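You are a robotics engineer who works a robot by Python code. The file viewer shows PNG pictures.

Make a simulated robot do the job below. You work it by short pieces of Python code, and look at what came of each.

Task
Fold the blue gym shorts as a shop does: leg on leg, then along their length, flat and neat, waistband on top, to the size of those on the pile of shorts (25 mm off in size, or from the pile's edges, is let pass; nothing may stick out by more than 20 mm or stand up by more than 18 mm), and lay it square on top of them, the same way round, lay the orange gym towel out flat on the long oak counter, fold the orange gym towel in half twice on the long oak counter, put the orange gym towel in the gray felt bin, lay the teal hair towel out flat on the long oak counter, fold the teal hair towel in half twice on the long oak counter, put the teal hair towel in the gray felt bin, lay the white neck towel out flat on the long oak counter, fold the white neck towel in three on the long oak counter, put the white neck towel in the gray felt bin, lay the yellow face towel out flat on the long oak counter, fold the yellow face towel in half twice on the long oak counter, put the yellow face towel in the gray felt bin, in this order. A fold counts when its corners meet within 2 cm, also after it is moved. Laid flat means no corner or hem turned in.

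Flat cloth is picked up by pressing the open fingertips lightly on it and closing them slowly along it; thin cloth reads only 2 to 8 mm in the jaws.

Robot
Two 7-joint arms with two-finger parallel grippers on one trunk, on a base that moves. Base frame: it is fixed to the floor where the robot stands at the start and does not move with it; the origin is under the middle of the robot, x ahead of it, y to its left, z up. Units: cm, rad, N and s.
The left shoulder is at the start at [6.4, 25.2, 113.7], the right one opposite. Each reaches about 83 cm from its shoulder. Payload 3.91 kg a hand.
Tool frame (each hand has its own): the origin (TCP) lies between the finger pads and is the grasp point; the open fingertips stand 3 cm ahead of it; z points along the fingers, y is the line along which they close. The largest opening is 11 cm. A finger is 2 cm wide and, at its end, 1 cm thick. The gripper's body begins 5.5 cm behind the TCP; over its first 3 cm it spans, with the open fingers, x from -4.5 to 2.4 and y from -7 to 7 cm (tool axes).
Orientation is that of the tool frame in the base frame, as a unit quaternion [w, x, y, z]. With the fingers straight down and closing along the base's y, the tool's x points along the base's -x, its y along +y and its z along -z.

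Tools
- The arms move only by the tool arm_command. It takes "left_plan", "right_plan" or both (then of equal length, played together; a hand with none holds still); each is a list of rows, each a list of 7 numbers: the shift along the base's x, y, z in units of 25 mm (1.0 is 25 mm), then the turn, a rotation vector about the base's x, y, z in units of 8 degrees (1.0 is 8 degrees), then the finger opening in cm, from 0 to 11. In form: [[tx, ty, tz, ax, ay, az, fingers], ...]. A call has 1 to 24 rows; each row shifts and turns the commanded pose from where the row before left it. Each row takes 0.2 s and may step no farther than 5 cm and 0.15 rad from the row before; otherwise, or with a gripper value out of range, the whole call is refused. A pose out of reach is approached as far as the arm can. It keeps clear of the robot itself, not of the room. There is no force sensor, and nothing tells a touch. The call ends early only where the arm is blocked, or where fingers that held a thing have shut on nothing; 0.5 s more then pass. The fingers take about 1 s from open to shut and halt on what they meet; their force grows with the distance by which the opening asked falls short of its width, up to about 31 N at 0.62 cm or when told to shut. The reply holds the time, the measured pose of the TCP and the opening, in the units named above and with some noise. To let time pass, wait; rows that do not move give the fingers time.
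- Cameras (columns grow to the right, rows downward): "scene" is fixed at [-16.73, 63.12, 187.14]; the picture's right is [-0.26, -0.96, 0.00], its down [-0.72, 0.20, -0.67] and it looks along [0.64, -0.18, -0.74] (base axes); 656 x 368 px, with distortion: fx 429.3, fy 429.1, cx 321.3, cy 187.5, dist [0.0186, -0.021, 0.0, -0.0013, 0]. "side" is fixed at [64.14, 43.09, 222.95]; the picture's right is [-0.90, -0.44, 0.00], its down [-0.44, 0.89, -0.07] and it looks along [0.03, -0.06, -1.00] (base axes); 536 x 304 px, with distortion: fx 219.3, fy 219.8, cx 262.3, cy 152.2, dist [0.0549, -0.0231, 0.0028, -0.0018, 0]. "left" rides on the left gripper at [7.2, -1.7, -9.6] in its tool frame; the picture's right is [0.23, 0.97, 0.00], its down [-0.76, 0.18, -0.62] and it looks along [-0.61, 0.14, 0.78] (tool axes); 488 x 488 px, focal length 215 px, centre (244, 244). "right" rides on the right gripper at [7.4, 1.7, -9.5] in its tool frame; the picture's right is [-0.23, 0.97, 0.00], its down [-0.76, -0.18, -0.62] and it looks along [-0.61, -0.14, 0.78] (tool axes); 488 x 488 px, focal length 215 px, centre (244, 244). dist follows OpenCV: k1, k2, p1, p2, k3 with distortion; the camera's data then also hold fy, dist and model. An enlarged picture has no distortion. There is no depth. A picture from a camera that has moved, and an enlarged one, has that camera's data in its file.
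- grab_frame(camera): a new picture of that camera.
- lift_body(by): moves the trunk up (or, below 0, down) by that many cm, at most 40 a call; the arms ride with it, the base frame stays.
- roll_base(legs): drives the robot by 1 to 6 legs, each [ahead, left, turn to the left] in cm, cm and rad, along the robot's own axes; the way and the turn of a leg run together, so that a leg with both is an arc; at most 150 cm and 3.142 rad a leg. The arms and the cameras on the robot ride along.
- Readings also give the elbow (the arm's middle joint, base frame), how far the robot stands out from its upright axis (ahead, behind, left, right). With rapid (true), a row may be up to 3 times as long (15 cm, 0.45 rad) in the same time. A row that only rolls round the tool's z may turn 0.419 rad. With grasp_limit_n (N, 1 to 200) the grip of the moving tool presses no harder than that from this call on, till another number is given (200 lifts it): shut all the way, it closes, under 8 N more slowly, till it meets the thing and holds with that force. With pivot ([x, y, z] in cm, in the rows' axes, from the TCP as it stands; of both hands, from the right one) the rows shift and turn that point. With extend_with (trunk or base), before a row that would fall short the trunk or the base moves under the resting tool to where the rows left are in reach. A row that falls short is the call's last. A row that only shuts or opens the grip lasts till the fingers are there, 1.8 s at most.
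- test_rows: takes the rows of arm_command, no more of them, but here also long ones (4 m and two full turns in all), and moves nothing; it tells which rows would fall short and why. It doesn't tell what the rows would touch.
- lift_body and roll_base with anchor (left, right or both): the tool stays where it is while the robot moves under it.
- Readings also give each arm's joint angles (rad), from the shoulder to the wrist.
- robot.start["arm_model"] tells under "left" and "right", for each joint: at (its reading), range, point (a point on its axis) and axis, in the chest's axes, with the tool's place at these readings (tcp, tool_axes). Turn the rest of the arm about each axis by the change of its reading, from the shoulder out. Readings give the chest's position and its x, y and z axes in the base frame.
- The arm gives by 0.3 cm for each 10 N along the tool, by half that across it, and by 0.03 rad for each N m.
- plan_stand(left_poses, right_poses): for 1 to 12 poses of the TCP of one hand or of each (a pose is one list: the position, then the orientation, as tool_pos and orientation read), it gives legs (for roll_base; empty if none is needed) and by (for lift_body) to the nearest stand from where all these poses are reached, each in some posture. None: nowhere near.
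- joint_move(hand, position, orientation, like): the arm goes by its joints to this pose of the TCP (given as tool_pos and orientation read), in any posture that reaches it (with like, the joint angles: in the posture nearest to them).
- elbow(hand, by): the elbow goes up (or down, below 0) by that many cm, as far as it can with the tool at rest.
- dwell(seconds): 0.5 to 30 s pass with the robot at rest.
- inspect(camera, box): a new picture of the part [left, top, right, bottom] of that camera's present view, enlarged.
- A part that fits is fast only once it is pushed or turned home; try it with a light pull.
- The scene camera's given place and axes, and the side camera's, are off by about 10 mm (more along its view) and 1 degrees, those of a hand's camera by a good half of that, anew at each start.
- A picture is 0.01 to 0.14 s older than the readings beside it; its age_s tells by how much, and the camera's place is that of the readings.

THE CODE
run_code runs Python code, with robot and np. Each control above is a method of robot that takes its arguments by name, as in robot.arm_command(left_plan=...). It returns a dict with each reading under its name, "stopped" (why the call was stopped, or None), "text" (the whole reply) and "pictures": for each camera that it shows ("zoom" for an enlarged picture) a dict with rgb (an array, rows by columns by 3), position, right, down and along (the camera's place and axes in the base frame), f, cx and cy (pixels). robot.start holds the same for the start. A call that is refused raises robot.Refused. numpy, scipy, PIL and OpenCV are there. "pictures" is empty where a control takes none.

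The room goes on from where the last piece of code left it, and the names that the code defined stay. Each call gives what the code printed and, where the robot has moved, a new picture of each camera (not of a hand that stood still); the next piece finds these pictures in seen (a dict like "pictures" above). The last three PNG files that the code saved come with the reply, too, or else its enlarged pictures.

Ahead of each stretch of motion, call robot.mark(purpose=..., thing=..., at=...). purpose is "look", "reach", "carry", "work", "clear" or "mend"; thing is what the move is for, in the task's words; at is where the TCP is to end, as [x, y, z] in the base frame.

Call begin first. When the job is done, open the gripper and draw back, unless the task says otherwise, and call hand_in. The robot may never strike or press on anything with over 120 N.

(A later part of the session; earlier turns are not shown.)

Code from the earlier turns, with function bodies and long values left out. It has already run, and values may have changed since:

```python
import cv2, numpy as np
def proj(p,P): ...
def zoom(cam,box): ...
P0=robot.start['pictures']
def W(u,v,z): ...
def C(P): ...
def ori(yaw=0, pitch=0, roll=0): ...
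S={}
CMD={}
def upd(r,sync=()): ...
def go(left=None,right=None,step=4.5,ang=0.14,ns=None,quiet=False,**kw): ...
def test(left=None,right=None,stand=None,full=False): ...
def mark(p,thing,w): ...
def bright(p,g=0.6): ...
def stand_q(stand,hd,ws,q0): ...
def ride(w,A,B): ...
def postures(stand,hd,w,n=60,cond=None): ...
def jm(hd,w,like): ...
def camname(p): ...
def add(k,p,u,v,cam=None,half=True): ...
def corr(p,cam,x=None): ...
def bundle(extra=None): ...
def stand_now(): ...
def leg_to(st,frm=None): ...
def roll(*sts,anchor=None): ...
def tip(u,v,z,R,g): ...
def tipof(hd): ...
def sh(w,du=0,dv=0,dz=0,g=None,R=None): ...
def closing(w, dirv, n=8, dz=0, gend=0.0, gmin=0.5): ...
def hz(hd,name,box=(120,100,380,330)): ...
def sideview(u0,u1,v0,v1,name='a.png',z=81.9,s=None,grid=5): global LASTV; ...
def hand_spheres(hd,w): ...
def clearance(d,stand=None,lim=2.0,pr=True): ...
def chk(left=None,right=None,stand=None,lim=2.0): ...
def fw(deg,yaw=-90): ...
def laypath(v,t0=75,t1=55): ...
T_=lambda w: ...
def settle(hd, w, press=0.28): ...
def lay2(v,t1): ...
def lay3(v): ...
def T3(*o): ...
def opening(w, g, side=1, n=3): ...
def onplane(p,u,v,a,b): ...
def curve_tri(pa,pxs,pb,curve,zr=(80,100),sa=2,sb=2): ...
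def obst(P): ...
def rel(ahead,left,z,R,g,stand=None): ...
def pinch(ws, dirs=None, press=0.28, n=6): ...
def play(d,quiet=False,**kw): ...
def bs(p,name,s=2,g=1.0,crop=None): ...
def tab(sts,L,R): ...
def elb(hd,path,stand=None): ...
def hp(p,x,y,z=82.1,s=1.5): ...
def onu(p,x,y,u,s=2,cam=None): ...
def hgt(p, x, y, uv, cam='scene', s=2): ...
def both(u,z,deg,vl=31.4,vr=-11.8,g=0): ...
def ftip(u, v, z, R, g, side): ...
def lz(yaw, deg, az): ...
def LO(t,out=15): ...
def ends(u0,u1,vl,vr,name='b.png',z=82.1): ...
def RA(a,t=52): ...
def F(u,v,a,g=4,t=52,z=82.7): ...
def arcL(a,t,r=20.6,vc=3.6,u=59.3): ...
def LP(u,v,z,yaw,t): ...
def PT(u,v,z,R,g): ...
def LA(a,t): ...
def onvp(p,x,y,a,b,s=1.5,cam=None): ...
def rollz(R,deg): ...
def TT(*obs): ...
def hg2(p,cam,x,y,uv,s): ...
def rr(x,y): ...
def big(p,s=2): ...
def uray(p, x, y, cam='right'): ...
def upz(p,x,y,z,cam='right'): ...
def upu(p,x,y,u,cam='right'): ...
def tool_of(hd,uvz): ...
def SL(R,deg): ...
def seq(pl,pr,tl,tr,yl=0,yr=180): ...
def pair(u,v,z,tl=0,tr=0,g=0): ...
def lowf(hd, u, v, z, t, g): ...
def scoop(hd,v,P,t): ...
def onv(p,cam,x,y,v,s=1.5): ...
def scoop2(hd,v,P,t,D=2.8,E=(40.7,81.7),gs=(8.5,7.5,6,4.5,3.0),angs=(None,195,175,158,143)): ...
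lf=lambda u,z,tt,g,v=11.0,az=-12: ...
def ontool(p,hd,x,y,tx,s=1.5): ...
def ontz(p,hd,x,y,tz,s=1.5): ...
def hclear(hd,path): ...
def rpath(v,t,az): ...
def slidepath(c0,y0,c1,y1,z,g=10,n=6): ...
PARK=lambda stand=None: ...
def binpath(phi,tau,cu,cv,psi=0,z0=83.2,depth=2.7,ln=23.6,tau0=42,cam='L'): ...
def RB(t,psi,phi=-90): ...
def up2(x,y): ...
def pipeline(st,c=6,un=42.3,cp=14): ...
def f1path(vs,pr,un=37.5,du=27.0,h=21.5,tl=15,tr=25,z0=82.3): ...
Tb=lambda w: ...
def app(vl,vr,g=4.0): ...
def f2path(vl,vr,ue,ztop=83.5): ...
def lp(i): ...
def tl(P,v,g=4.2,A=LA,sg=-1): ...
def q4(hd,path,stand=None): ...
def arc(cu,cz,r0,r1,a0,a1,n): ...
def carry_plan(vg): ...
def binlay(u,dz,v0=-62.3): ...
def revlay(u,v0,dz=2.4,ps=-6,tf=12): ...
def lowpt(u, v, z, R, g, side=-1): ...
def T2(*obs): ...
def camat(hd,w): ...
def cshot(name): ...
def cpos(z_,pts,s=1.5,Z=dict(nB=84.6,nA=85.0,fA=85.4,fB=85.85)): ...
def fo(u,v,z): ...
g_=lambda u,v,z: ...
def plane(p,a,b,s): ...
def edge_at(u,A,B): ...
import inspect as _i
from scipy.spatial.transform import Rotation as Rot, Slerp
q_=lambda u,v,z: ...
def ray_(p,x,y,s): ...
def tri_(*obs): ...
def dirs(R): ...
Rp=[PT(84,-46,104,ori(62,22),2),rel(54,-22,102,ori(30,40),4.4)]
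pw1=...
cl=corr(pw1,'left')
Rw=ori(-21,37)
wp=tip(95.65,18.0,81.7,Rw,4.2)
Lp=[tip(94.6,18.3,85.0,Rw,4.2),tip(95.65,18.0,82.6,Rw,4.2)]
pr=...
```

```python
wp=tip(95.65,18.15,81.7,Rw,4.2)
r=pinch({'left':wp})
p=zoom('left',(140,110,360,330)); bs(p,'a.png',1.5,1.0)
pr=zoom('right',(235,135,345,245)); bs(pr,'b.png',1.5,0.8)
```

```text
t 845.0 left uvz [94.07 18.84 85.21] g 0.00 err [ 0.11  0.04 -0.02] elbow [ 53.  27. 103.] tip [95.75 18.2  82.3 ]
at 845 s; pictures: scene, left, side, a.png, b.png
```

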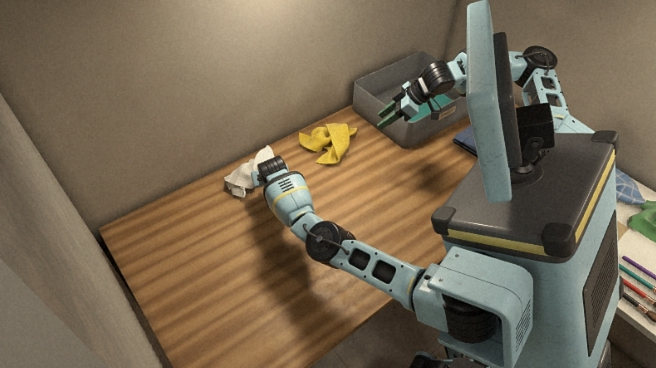

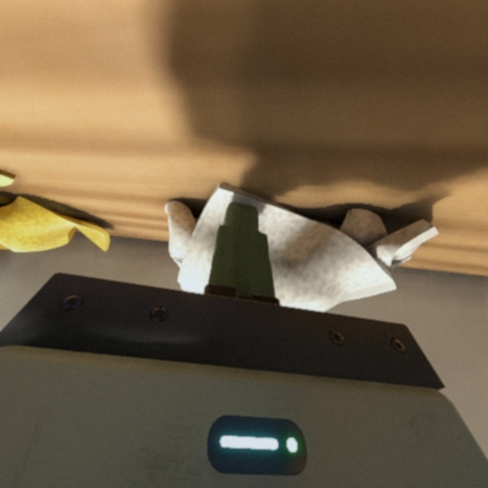

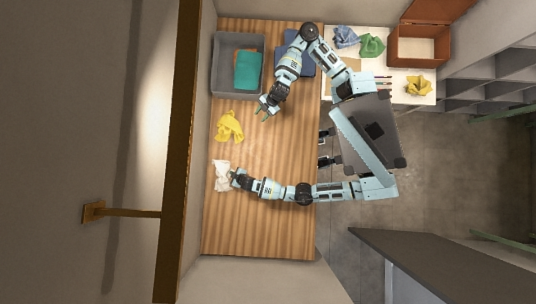

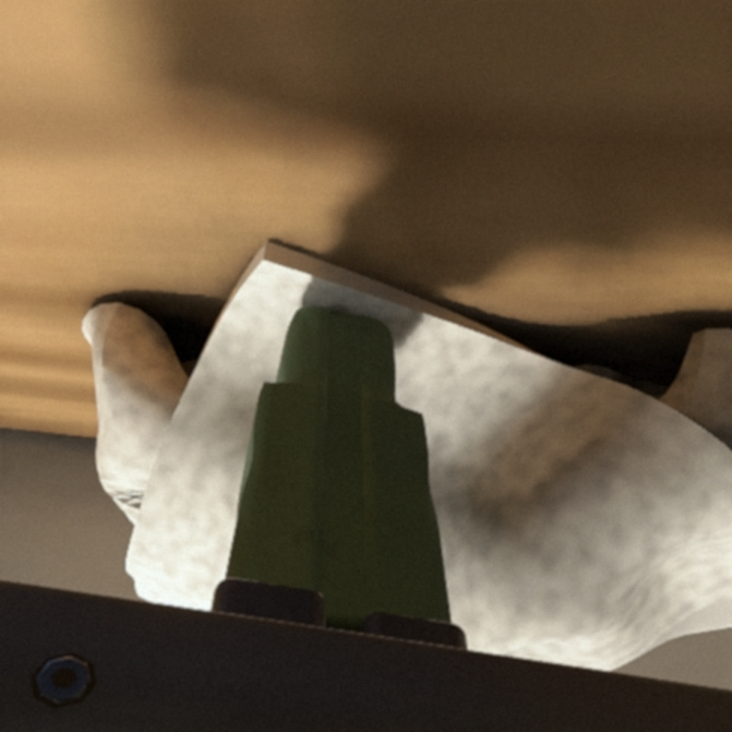

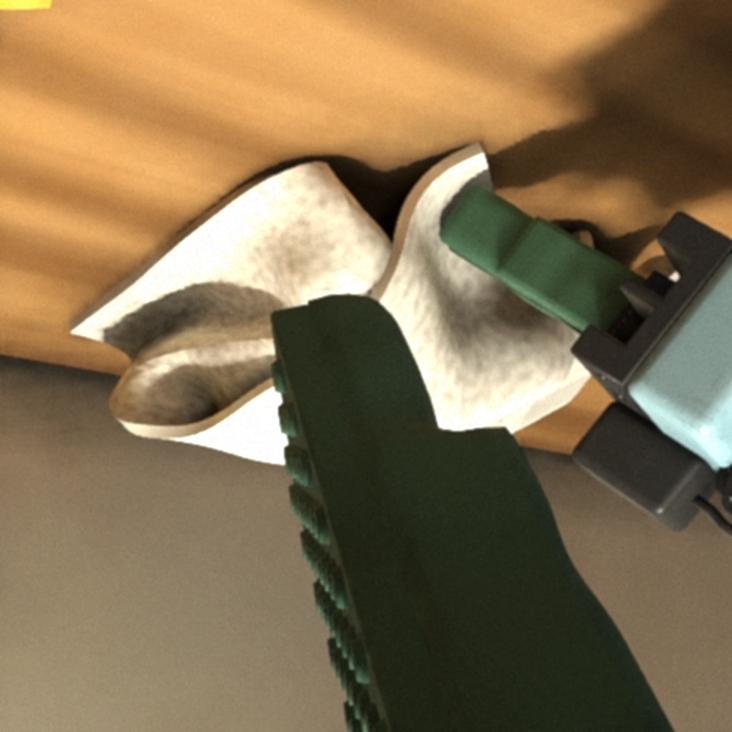

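```python
cl=corr(p,'left')
print(hp(cl,263,262,82.05,1.5),hp(cl,268,240,81.75,1.5),hp(cl,430,318,82.05,1.5),hp(cl,200,350,82.6,1.5))
import dis,io
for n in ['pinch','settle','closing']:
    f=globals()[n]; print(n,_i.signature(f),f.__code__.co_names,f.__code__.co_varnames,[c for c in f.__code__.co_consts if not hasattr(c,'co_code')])
print([ (np.round(C(w[0]),2).tolist(),round(w[2],2)) for w in closing(wp)] if True else '')
```

```text
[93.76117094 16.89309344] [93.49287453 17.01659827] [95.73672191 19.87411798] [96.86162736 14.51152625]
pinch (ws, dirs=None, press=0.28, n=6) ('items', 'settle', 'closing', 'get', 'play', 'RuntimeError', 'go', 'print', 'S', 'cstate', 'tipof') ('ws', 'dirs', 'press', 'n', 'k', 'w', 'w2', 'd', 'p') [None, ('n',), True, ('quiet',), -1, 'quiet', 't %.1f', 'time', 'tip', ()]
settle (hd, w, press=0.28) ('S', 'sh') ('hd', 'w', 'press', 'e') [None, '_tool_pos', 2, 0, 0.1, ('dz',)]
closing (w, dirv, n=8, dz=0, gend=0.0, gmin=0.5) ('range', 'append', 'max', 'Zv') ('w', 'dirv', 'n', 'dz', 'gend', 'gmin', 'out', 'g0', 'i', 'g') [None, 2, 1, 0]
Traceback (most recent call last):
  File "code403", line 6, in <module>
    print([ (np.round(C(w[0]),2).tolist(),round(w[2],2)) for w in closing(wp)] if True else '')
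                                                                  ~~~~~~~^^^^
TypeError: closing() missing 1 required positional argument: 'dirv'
at 845 s; pictures: none, as the robot has not moved
```

```python
mark('mend','white neck towel',wp)
Rw=ori(-24,35)
r=go([tip(95.0,18.3,83.0,Rw,0),tip(94.9,18.3,83.6,Rw,2.2),tip(94.9,18.3,83.6,Rw,4.2)],None)
p=zoom('left',(140,110,360,330)); bs(p,'a.png',1.5,1.0)
```

```text
t 846.6 left uvz [93.37 18.87 86.48] g 4.22 err [ 0.04 -0.13 -0.06] elbow [ 53.  28. 104.]
at 847 s; pictures: scene, left, side, a.png
```

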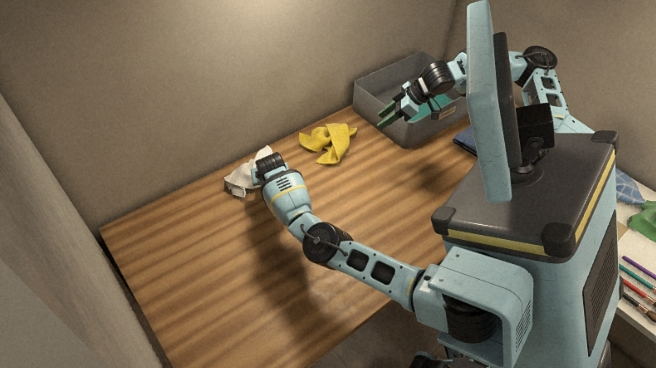

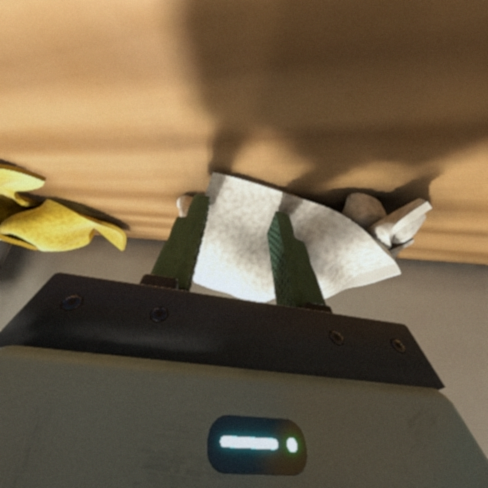

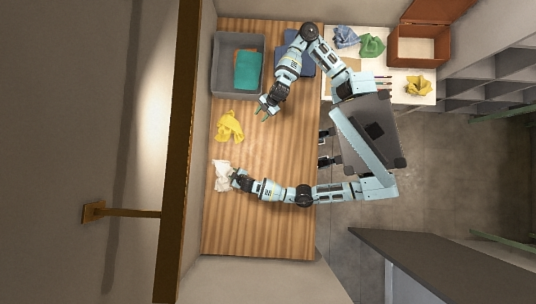

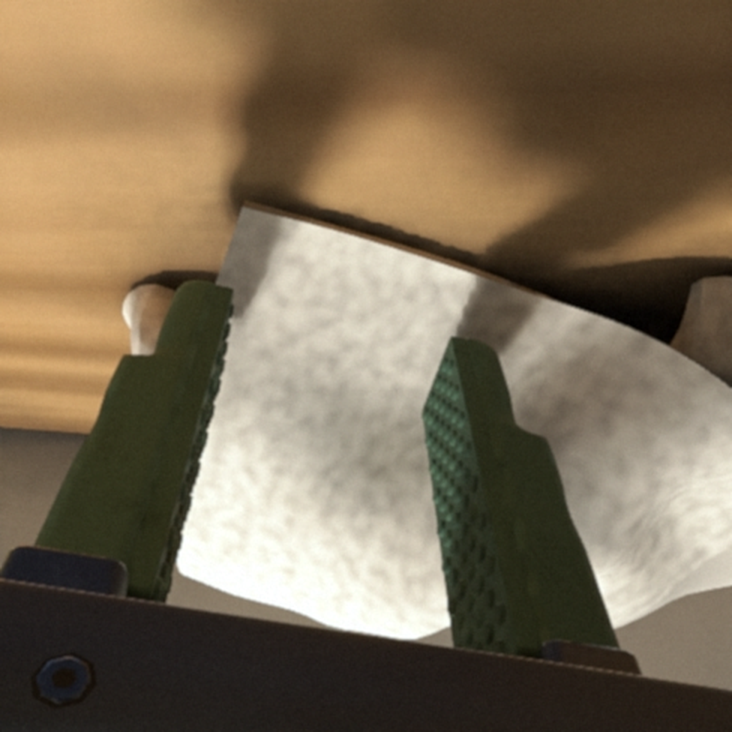

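```python
print(hp(corr(p,'left'),243,208,82.05,1.5))
wp=tip(95.9,18.35,81.3,Rw,4.2)
r=go([tip(95.9,18.35,82.6,Rw,4.2),tip(95.9,18.35,81.8,Rw,4.2),wp],None)
p=zoom('left',(140,110,360,330)); bs(p,'a.png',1.5,1.0)
```

```text
[92.95693976 16.3127384 ]
t 847.7 left uvz [94.44 18.94 84.75] g 4.22 err [ 0.11 -0.11  0.51] elbow [ 54.  24. 105.]
at 848 s; pictures: scene, left, side, a.png
```

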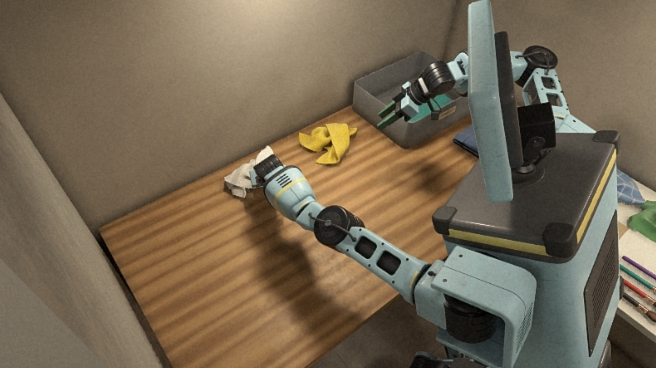

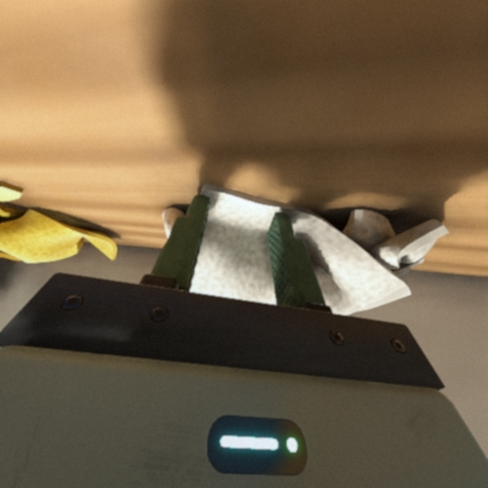

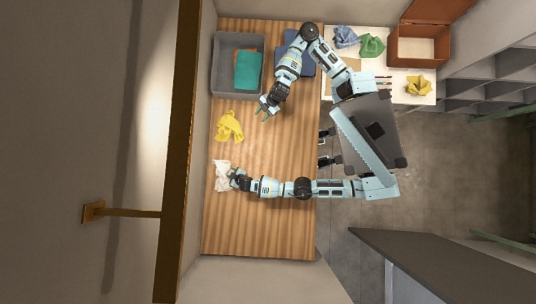

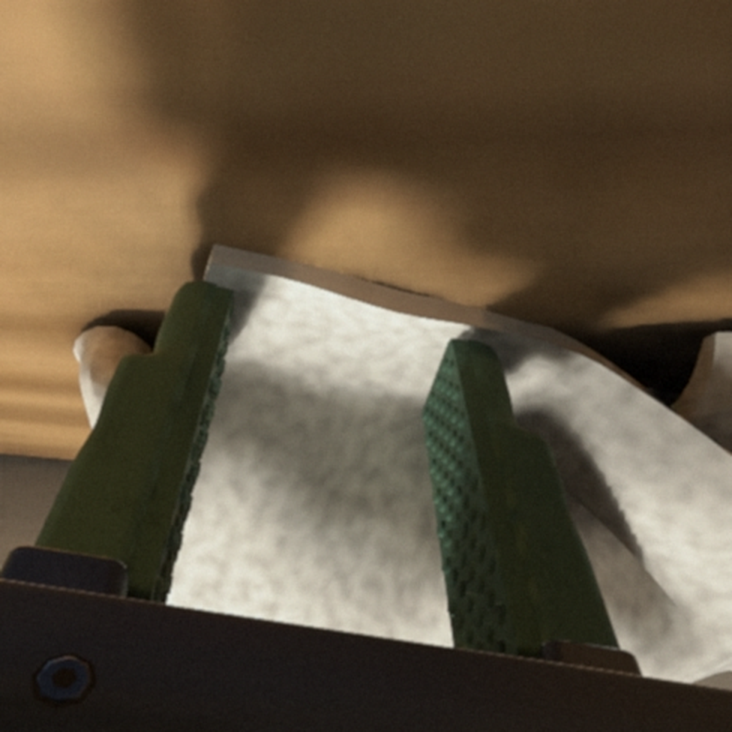

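```python
r=pinch({'left':wp},press=0.32)
p=zoom('left',(140,110,360,330)); bs(p,'a.png',1.5,1.0)
pr=zoom('right',(235,135,345,245)); bs(pr,'b.png',1.5,0.8)
```

```text
t 854.8 left uvz [94.51 18.97 84.78] g 0.62 err [ 0.18 -0.08  0.35] elbow [ 54.  23. 106.] tip [96.09 18.26 81.84]
at 855 s; pictures: scene, left, side, a.png, b.png
```

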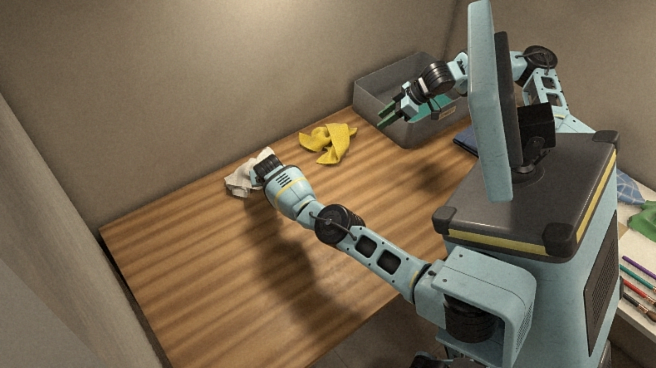

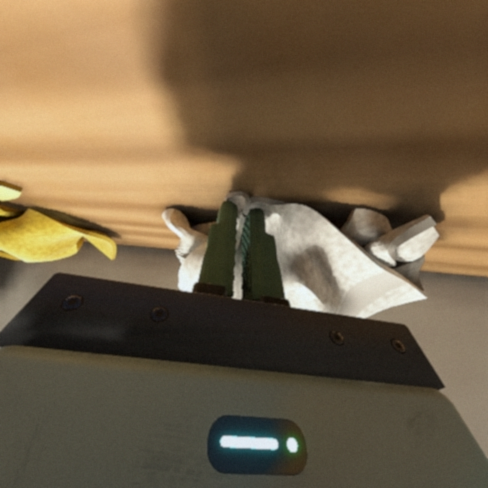

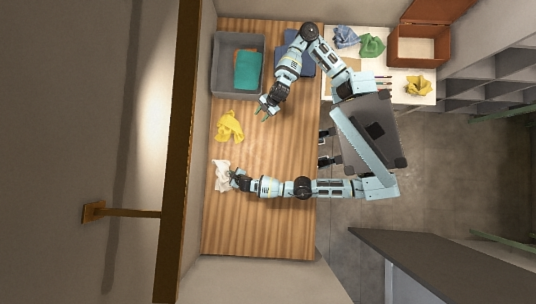

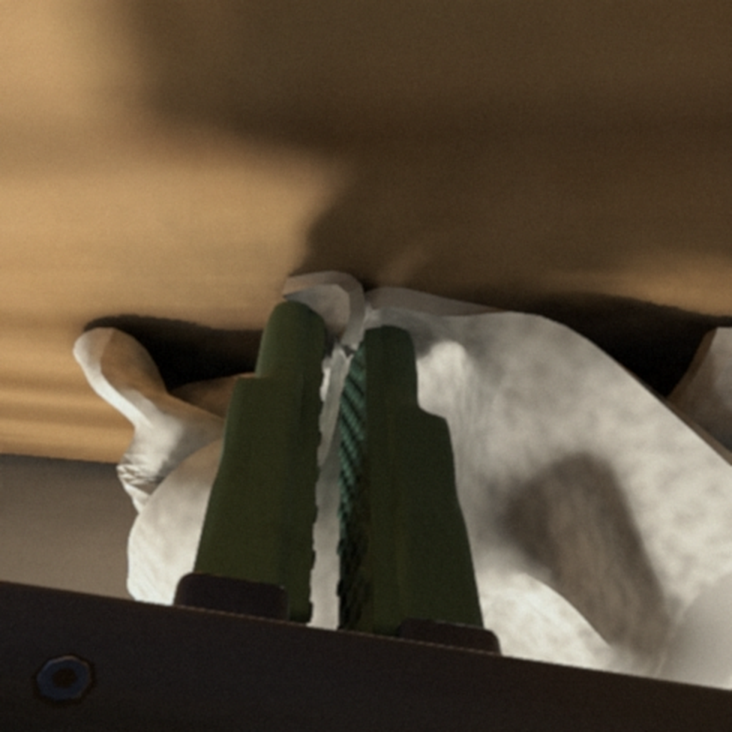

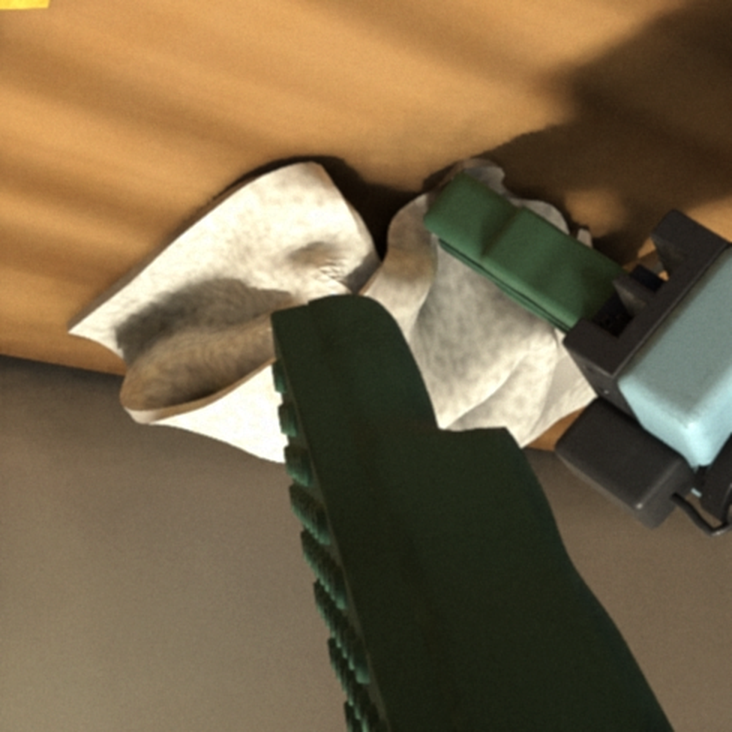

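```python
w0=CMD['left']
Rh=lz(-77,55,-25)
sl=Slerp([0,1],Rot.from_matrix([Rw,Rh]))
Lp=[PT(95.3,18.5,85,Rw,0),PT(92,19.5,95,sl(0.3).as_matrix(),0),PT(88,20.5,106,sl(0.7).as_matrix(),0),PT(84,21,118,Rh,0)]
if chk(Lp,None):
    mark('work','white neck towel',Lp[-1])
    r=go(Lp,None,step=3.5)
    pr=zoom('right',(140,60,440,360)); bs(pr,'b.png',1.5,0.8)
```

```text
t 857.8 left uvz [ 81.83  22.01 119.68] g 0.59 err [ 0.06 -0.03 -0.04] elbow [ 46.  43. 114.]
at 858 s; pictures: scene, left, side, b.png
```

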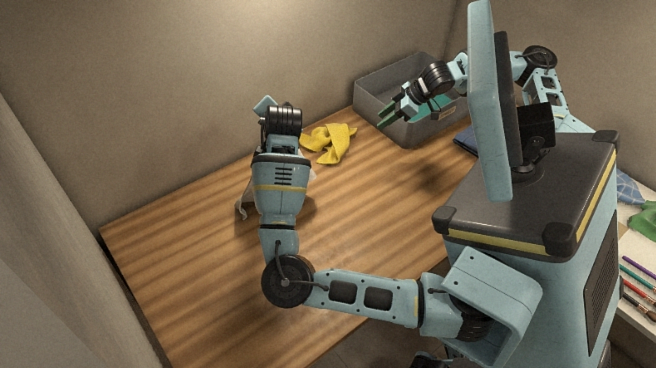

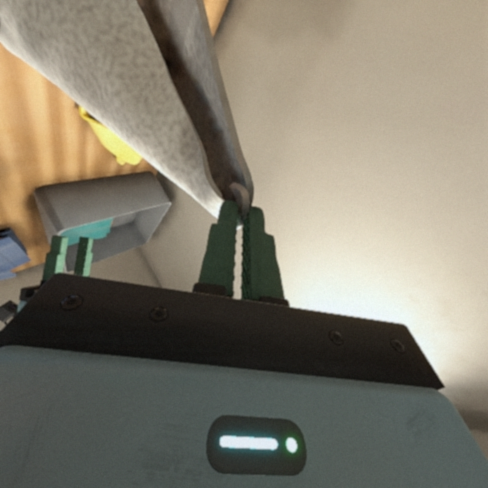

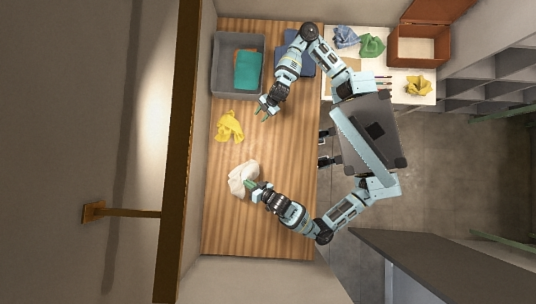

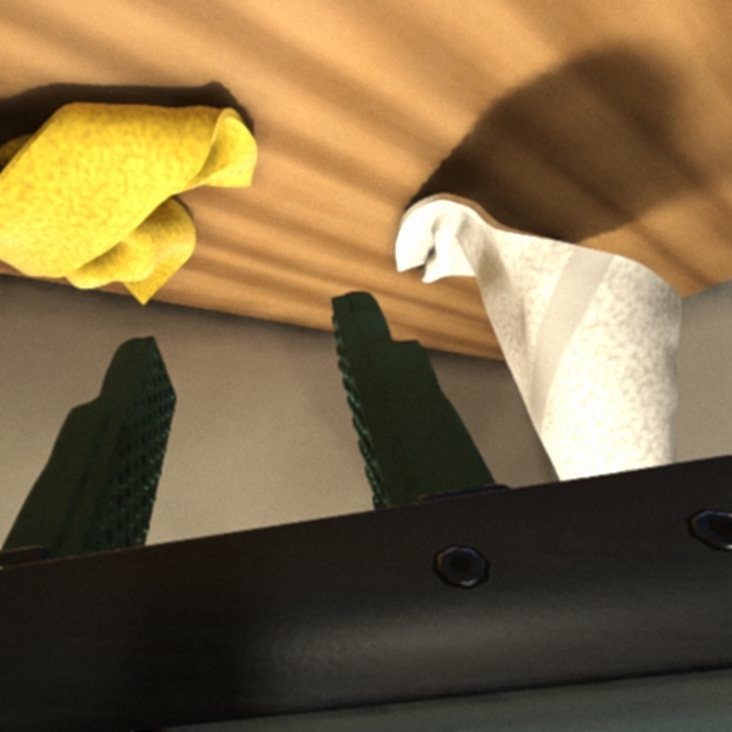

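```python
Lp=[PT(83,20,125,Rh,0),PT(82,19,132,Rh,0)]
Rp=[PT(74,-13,103,ori(48,58),4.4),PT(71,-8,104,ori(62,76),4.4)]
if chk(Lp,Rp):
    mark('work','white neck towel',Lp[-1])
    r=go(Lp,Rp,step=3.5)
    r=robot.dwell(seconds=2); upd(r)
    pr1=zoom('right',(90,0,400,310)); bs(pr1,'a.png',2,0.8)
    sideview(65,105,0,40,'b.png',z=95,s=20)
```

```text
t 861.9 left uvz [ 79.82  20.01 133.67] g 0.59 err [ 0.05 -0.03 -0.05] elbow [ 48.  39. 123.]
t 861.9 right uvz [ 69.74 -10.55 104.77] g 4.40 err [0.11 0.02 0.04] elbow [ 53. -56. 112.]
at 865 s; pictures: scene, right, left, side, a.png, b.png
```

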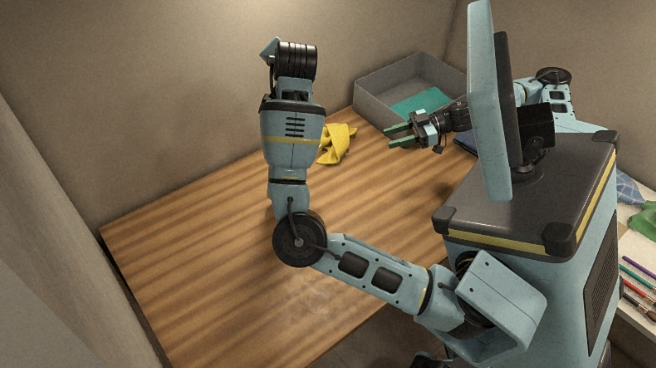

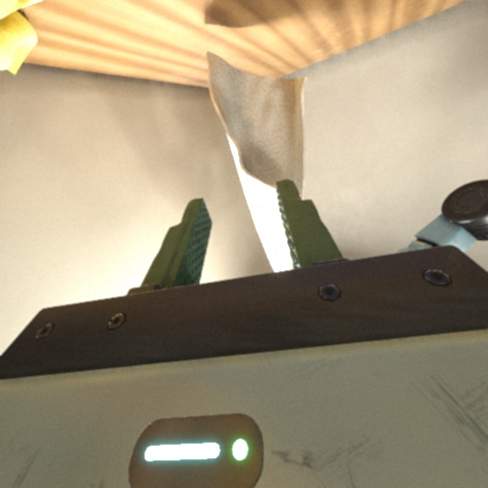

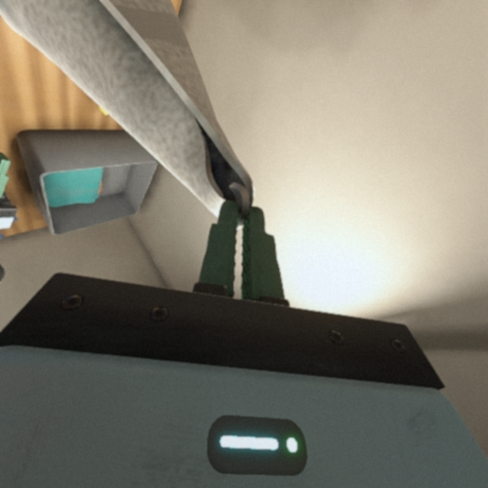

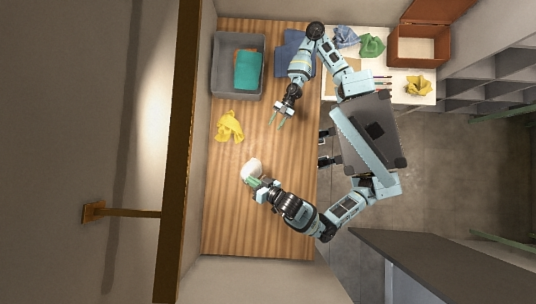

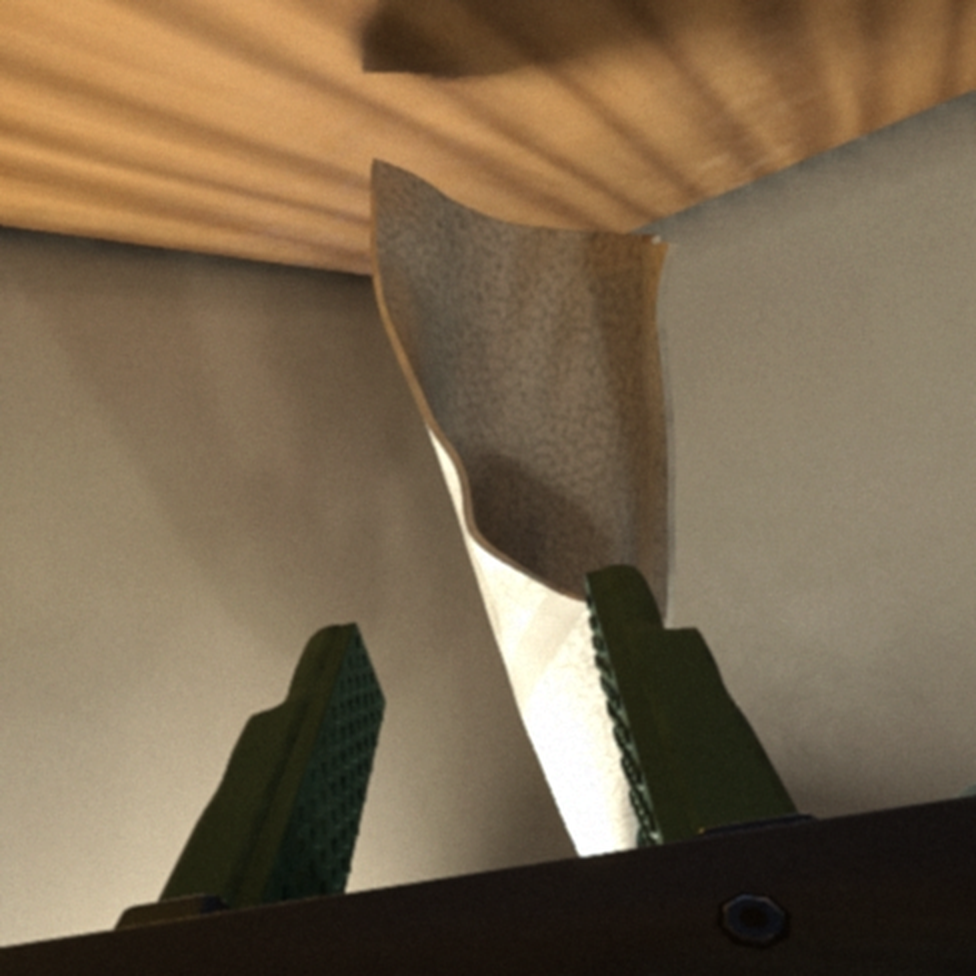

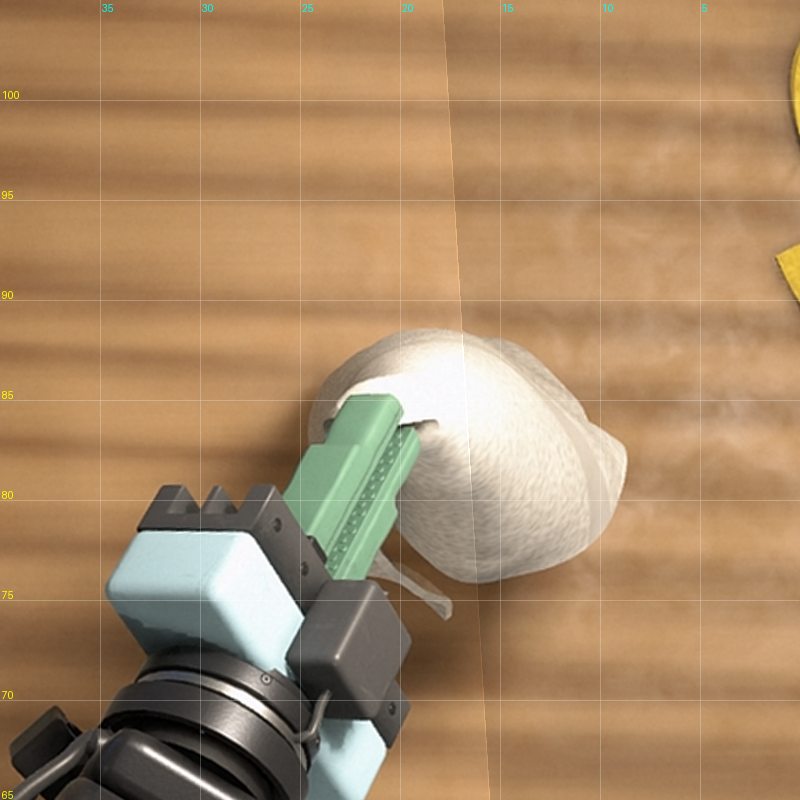

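```python
cr=corr(pr1,'right')
def rayuv(p,x,y,s,ts):
    o,d=ray_(p,x,y,s); return [np.round(C(o+d*t),1).tolist() for t in ts]
print(C(cr['position']))
print('tail',rayuv(cr,375,160,2,(30,34,38,42)))
print('c2',rayuv(cr,668,243,2,(30,34,38,42)))
print('edge',rayuv(cr,475,540,2,(28,30,34,38)))
print('edge2',rayuv(cr,580,598,2,(28,30,34,38)))
pl=zoom('left',(0,0,300,300)); bs(pl,'a.png',1.5,1.0)
c=proj(P0['scene'],W(80,19,108))
ps=zoom('scene',(int(c[0]-70),int(c[1]-70),int(c[0]+70),int(c[1]+70))); bs(ps,'b.png',1.2,1.0)
pr=zoom('right',(250,30,340,200)); bs(pr,'c.png',2,0.8)
```

```text
[ 63.43835422 -19.08402225 100.54119515]
tail [[79.1, 4.5, 90.6], [81.2, 7.6, 89.3], [83.3, 10.8, 87.9], [85.4, 13.9, 86.6]]
c2 [[71.4, 9.3, 94.9], [72.4, 13.1, 94.2], [73.5, 16.9, 93.4], [74.5, 20.7, 92.7]]
edge [[78.5, 4.4, 102.8], [79.6, 6.1, 103.0], [81.7, 9.4, 103.3], [83.9, 12.8, 103.6]]
edge2 [[75.2, 5.8, 105.9], [76.0, 7.6, 106.2], [77.7, 11.1, 107.0], [79.4, 14.7, 107.8]]
at 867 s; pictures: a.png, b.png, c.png
```

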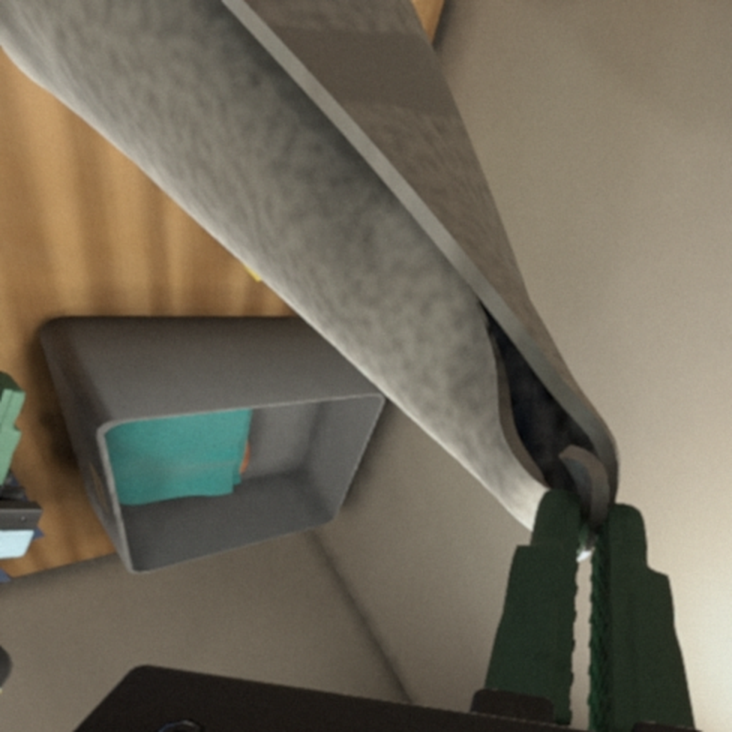

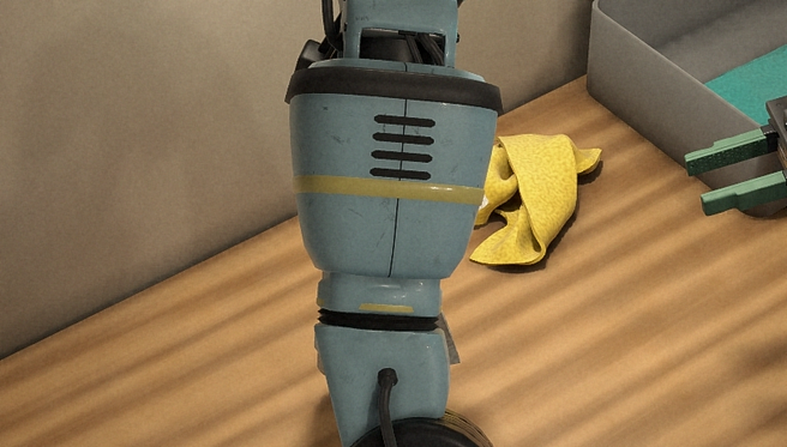

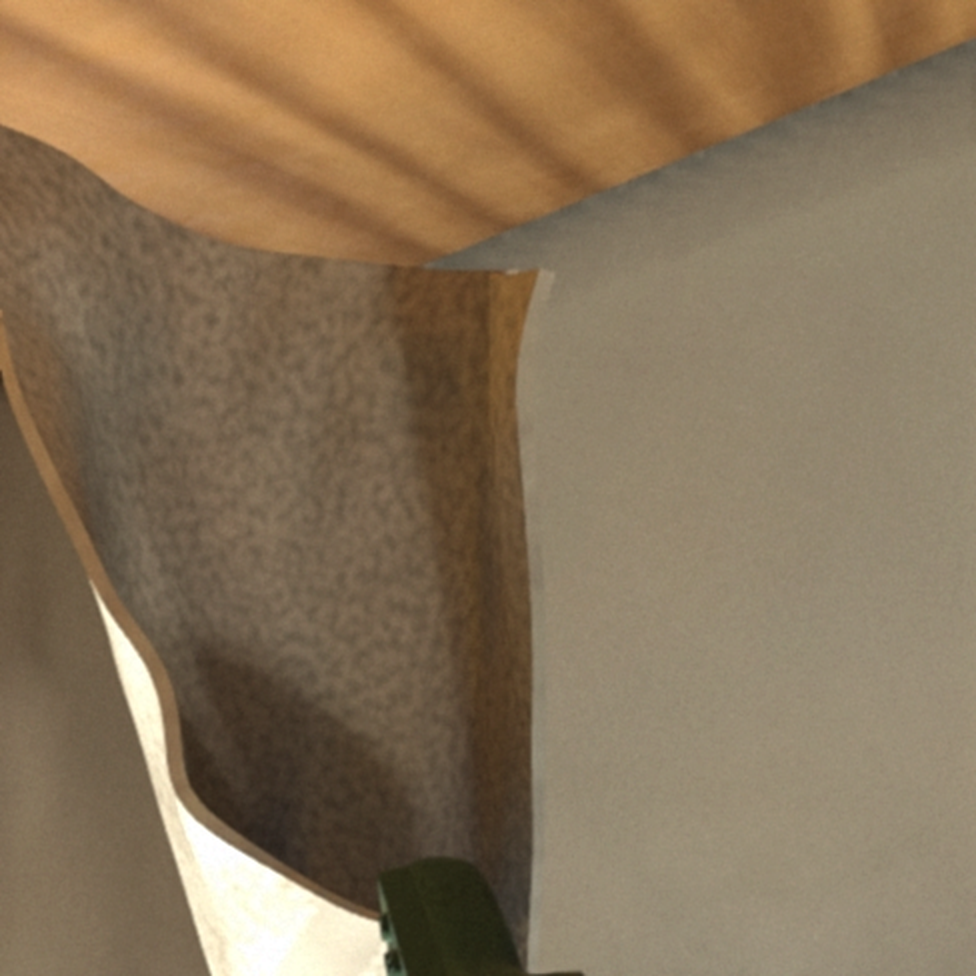

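```python
az=55; d=np.array([np.cos(np.radians(az)),np.sin(np.radians(az))])
c2=np.array([73.8,17.5])
Ra=ori(az,74)
q=c2-8*d
Rp=[PT(q[0],q[1],97.3,Ra,4.4)]
if chk(None,Rp):
    mark('reach','white neck towel',Rp[-1])
    r=go(None,Rp)
    pr2=zoom('right',(130,40,370,280)); bs(pr2,'a.png',2,0.9)
    sideview(62,92,2,30,'b.png',z=94,s=28)
```

```text
t 869.4 right uvz [67.61  8.55 98.22] g 4.40 err [ 0.06 -0.04  0.09] elbow [ 65. -36. 103.]
at 870 s; pictures: scene, right, side, a.png, b.png
```

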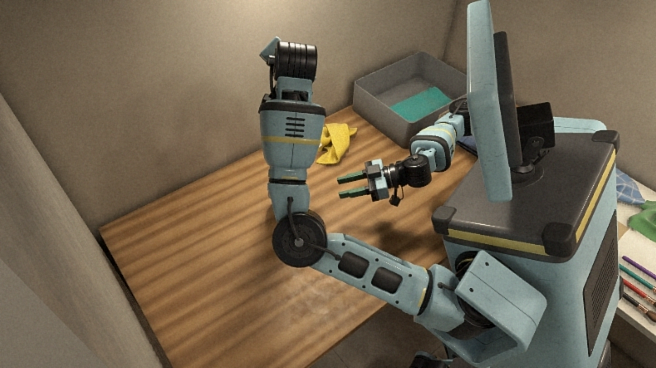

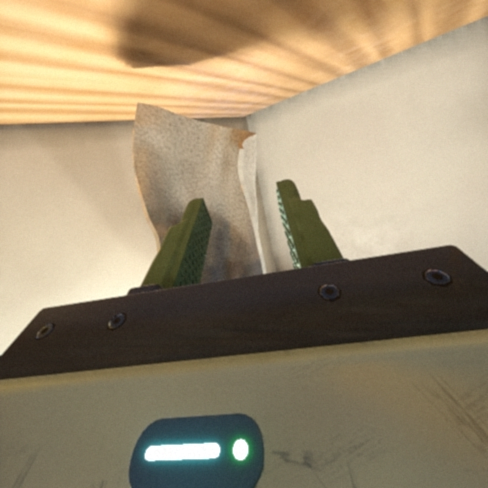

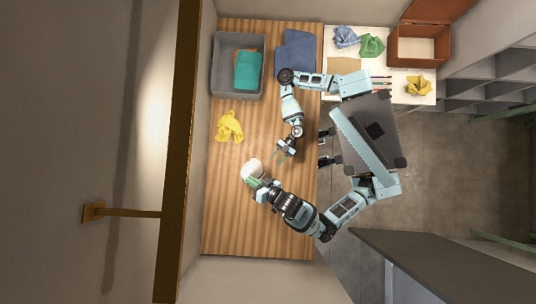

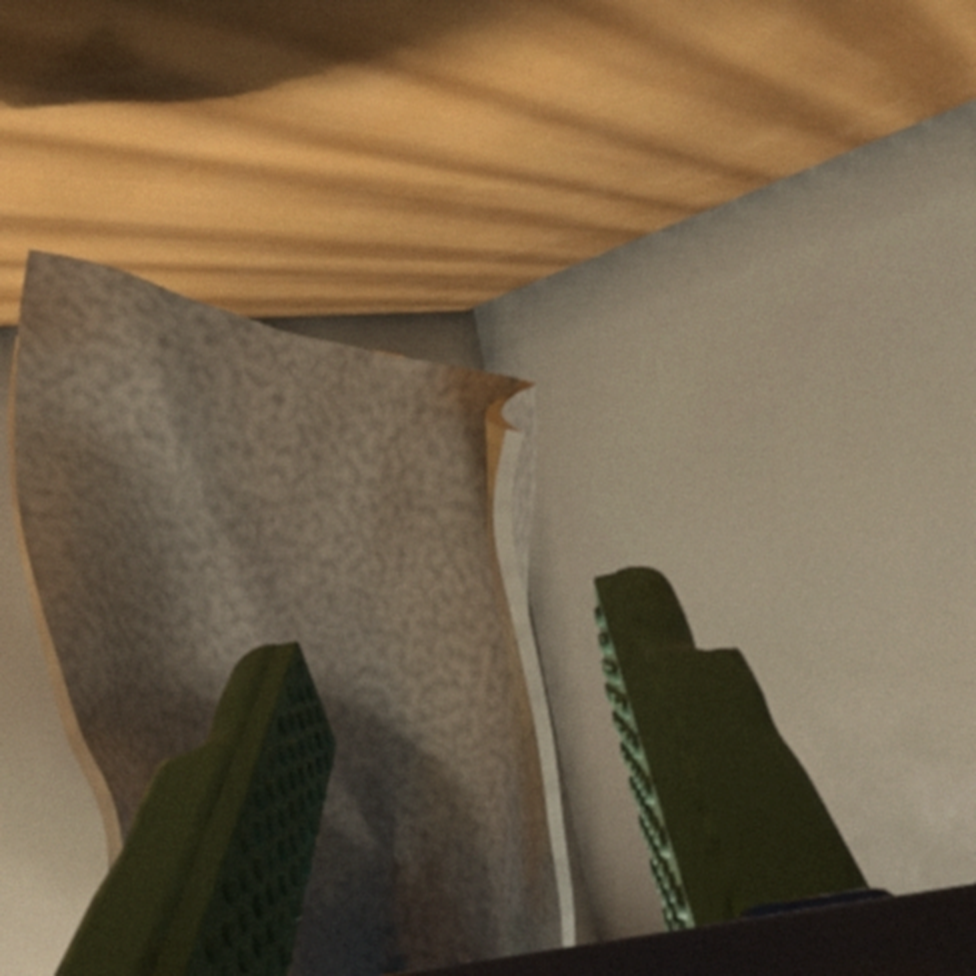

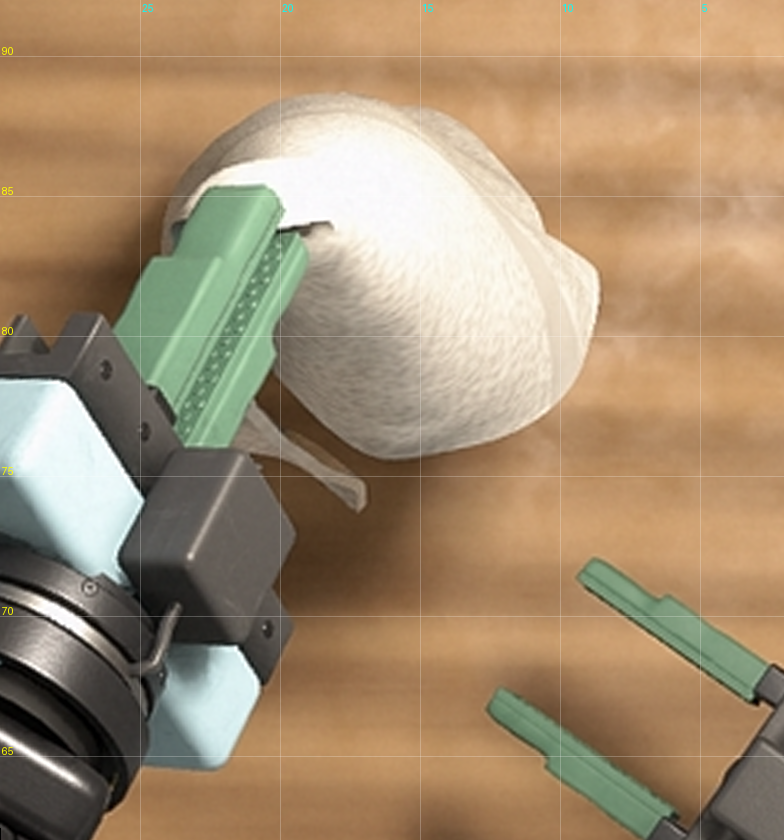

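```python
cr2=corr(pr2,'right')
print(rayuv(cr2,515,430,2,(19,20,21,22,23)))
print(rayuv(cr2,505,520,2,(19,20,21,22,23)))
print(rayuv(cr2,530,680,2,(19,20,21,22,23)))
print('T',tri_((cr,375,160,2),(cr2,31,251,2)))
print('c2',tri_((cr,668,243,2),(cr2,515,430,2)))
print(tool_of('right',(73.8,17.2,93.5)))
```

```text
[[71.1, 16.4, 93.6], [71.6, 17.2, 93.5], [72.2, 18.0, 93.5], [72.8, 18.8, 93.4], [73.3, 19.6, 93.4]]
[[71.5, 16.0, 95.2], [72.1, 16.8, 95.2], [72.7, 17.6, 95.3], [73.3, 18.4, 95.3], [73.9, 19.2, 95.3]]
[[71.4, 15.6, 98.4], [72.0, 16.4, 98.6], [72.5, 17.2, 98.9], [73.1, 17.9, 99.1], [73.7, 18.7, 99.3]]
T (array([87.98, 17.78, 85.01]), [0.02, 0.02])
c2 (array([74.47, 20.97, 92.99]), [0.38, 0.38])
[ 1.5 -0.2 11.5]
at 870 s; pictures: none, as the robot has not moved
```

```python
from PIL import Image
ims=[]
for i in range(6):
    p=zoom('right',(210,100,310,200)); ims.append(p['rgb'][::2,::2]); 
    r=robot.dwell(seconds=0.5); upd(r)
Image.fromarray(np.vstack([np.hstack(ims[:3]),np.hstack(ims[3:])]).astype(np.uint8)).save('a.png')
print(S['time'])
```

```text
873.9
at 874 s; pictures: scene, side, a.png
```

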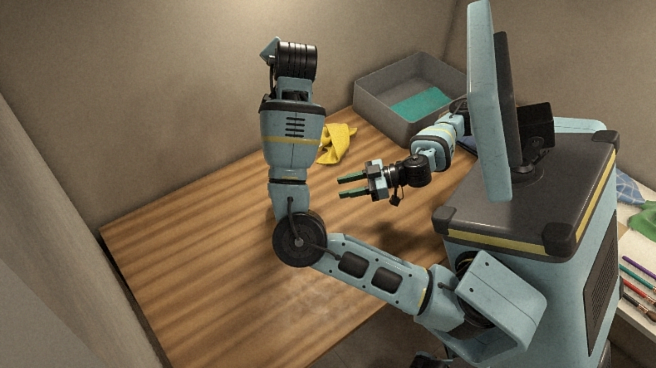

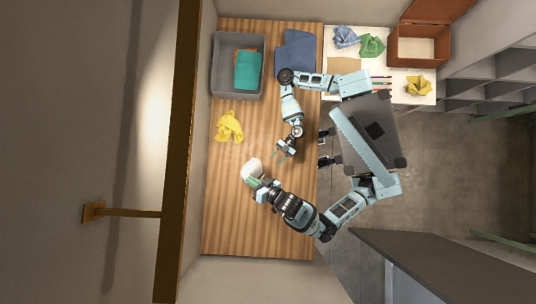

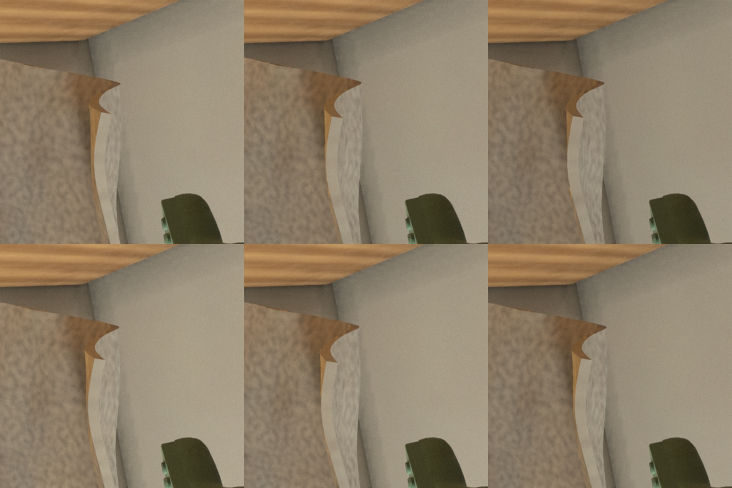

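```python
pr2=zoom('right',(190,90,330,230)); bs(pr2,'a.png',1.5,0.9)
sideview(64,84,6,26,'b.png',z=94,s=36)
```

```text
at 874 s; pictures: a.png, b.png
```

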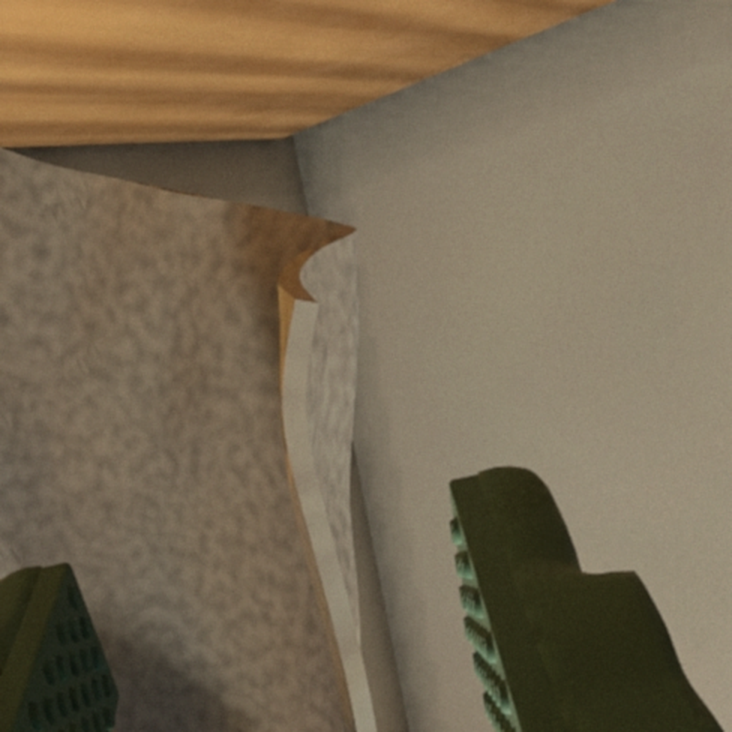

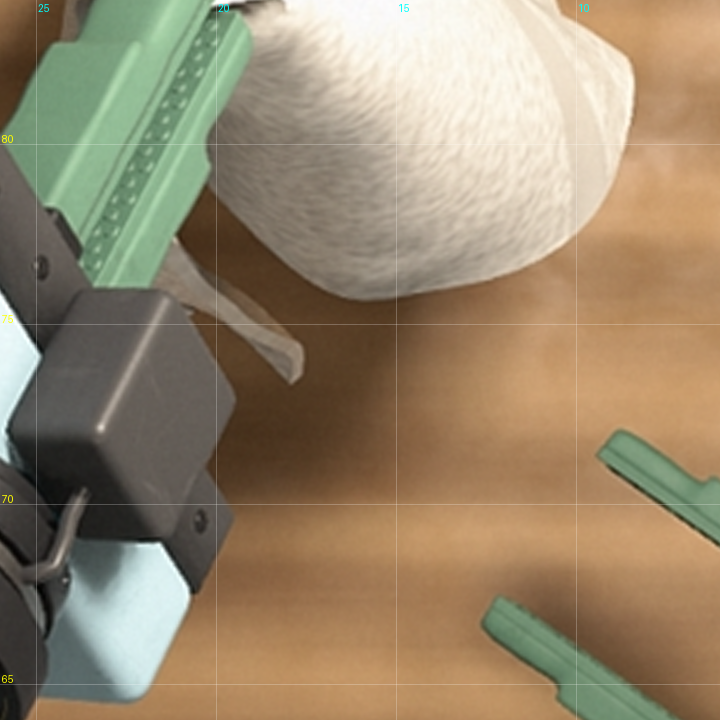

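```python
cr2=corr(pr2,'right')
print(rayuv(cr2,305,302,1.5,(20,21,22,23)))
print(rayuv(pr2,305,302,1.5,(20,21,22,23)))
for tz in (10,11,12): print(ontz(pr2,'right',305,302,tz,1.5), ontz(cr2,'right',305,302,tz,1.5))
print('finger corners',ontz(pr2,'right',450,482,2.8,1.5),ontz(pr2,'right',68,565,2.8,1.5))
print('finger corners c',ontz(cr2,'right',450,482,2.8,1.5),ontz(cr2,'right',68,565,2.8,1.5))
```

```text
[[72.2, 16.8, 93.5], [72.8, 17.6, 93.5], [73.4, 18.4, 93.4], [74.0, 19.2, 93.4]]
[[71.8, 16.4, 93.0], [72.4, 17.2, 93.0], [73.0, 18.0, 92.9], [73.6, 18.7, 92.9]]
[ 1.98  0.92 10.  ] [ 1.41  0.84 10.  ]
[ 1.74  0.88 11.  ] [ 1.17  0.81 11.  ]
[ 1.49  0.84 12.  ] [ 0.93  0.77 12.  ]
finger corners [1.56 2.33 2.8 ] [ 1.6 -2.1  2.8]
finger corners c [1.   2.18 2.8 ] [ 1.07 -2.09  2.8 ]
at 874 s; pictures: none, as the robot has not moved
```

```python
c2=np.array([73.25,17.85])
q1=c2-3*d; q2=c2+2.5*d
Rp=[PT(q1[0],q1[1],96.3,Ra,4.4),PT(q2[0],q2[1],94.8,Ra,4.4)]
if chk(None,Rp):
    r=go(None,Rp,step=2.5)
    pr3=zoom('right',(140,110,360,330)); bs(pr3,'a.png',1.5,0.9)
    sideview(64,84,6,26,'b.png',z=95,s=36)
```

```text
t 875.7 right uvz [73.05 17.51 95.69] g 4.40 err [ 0.02 -0.03  0.06] elbow [ 66. -28. 102.]
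at 876 s; pictures: scene, right, side, a.png, b.png
```

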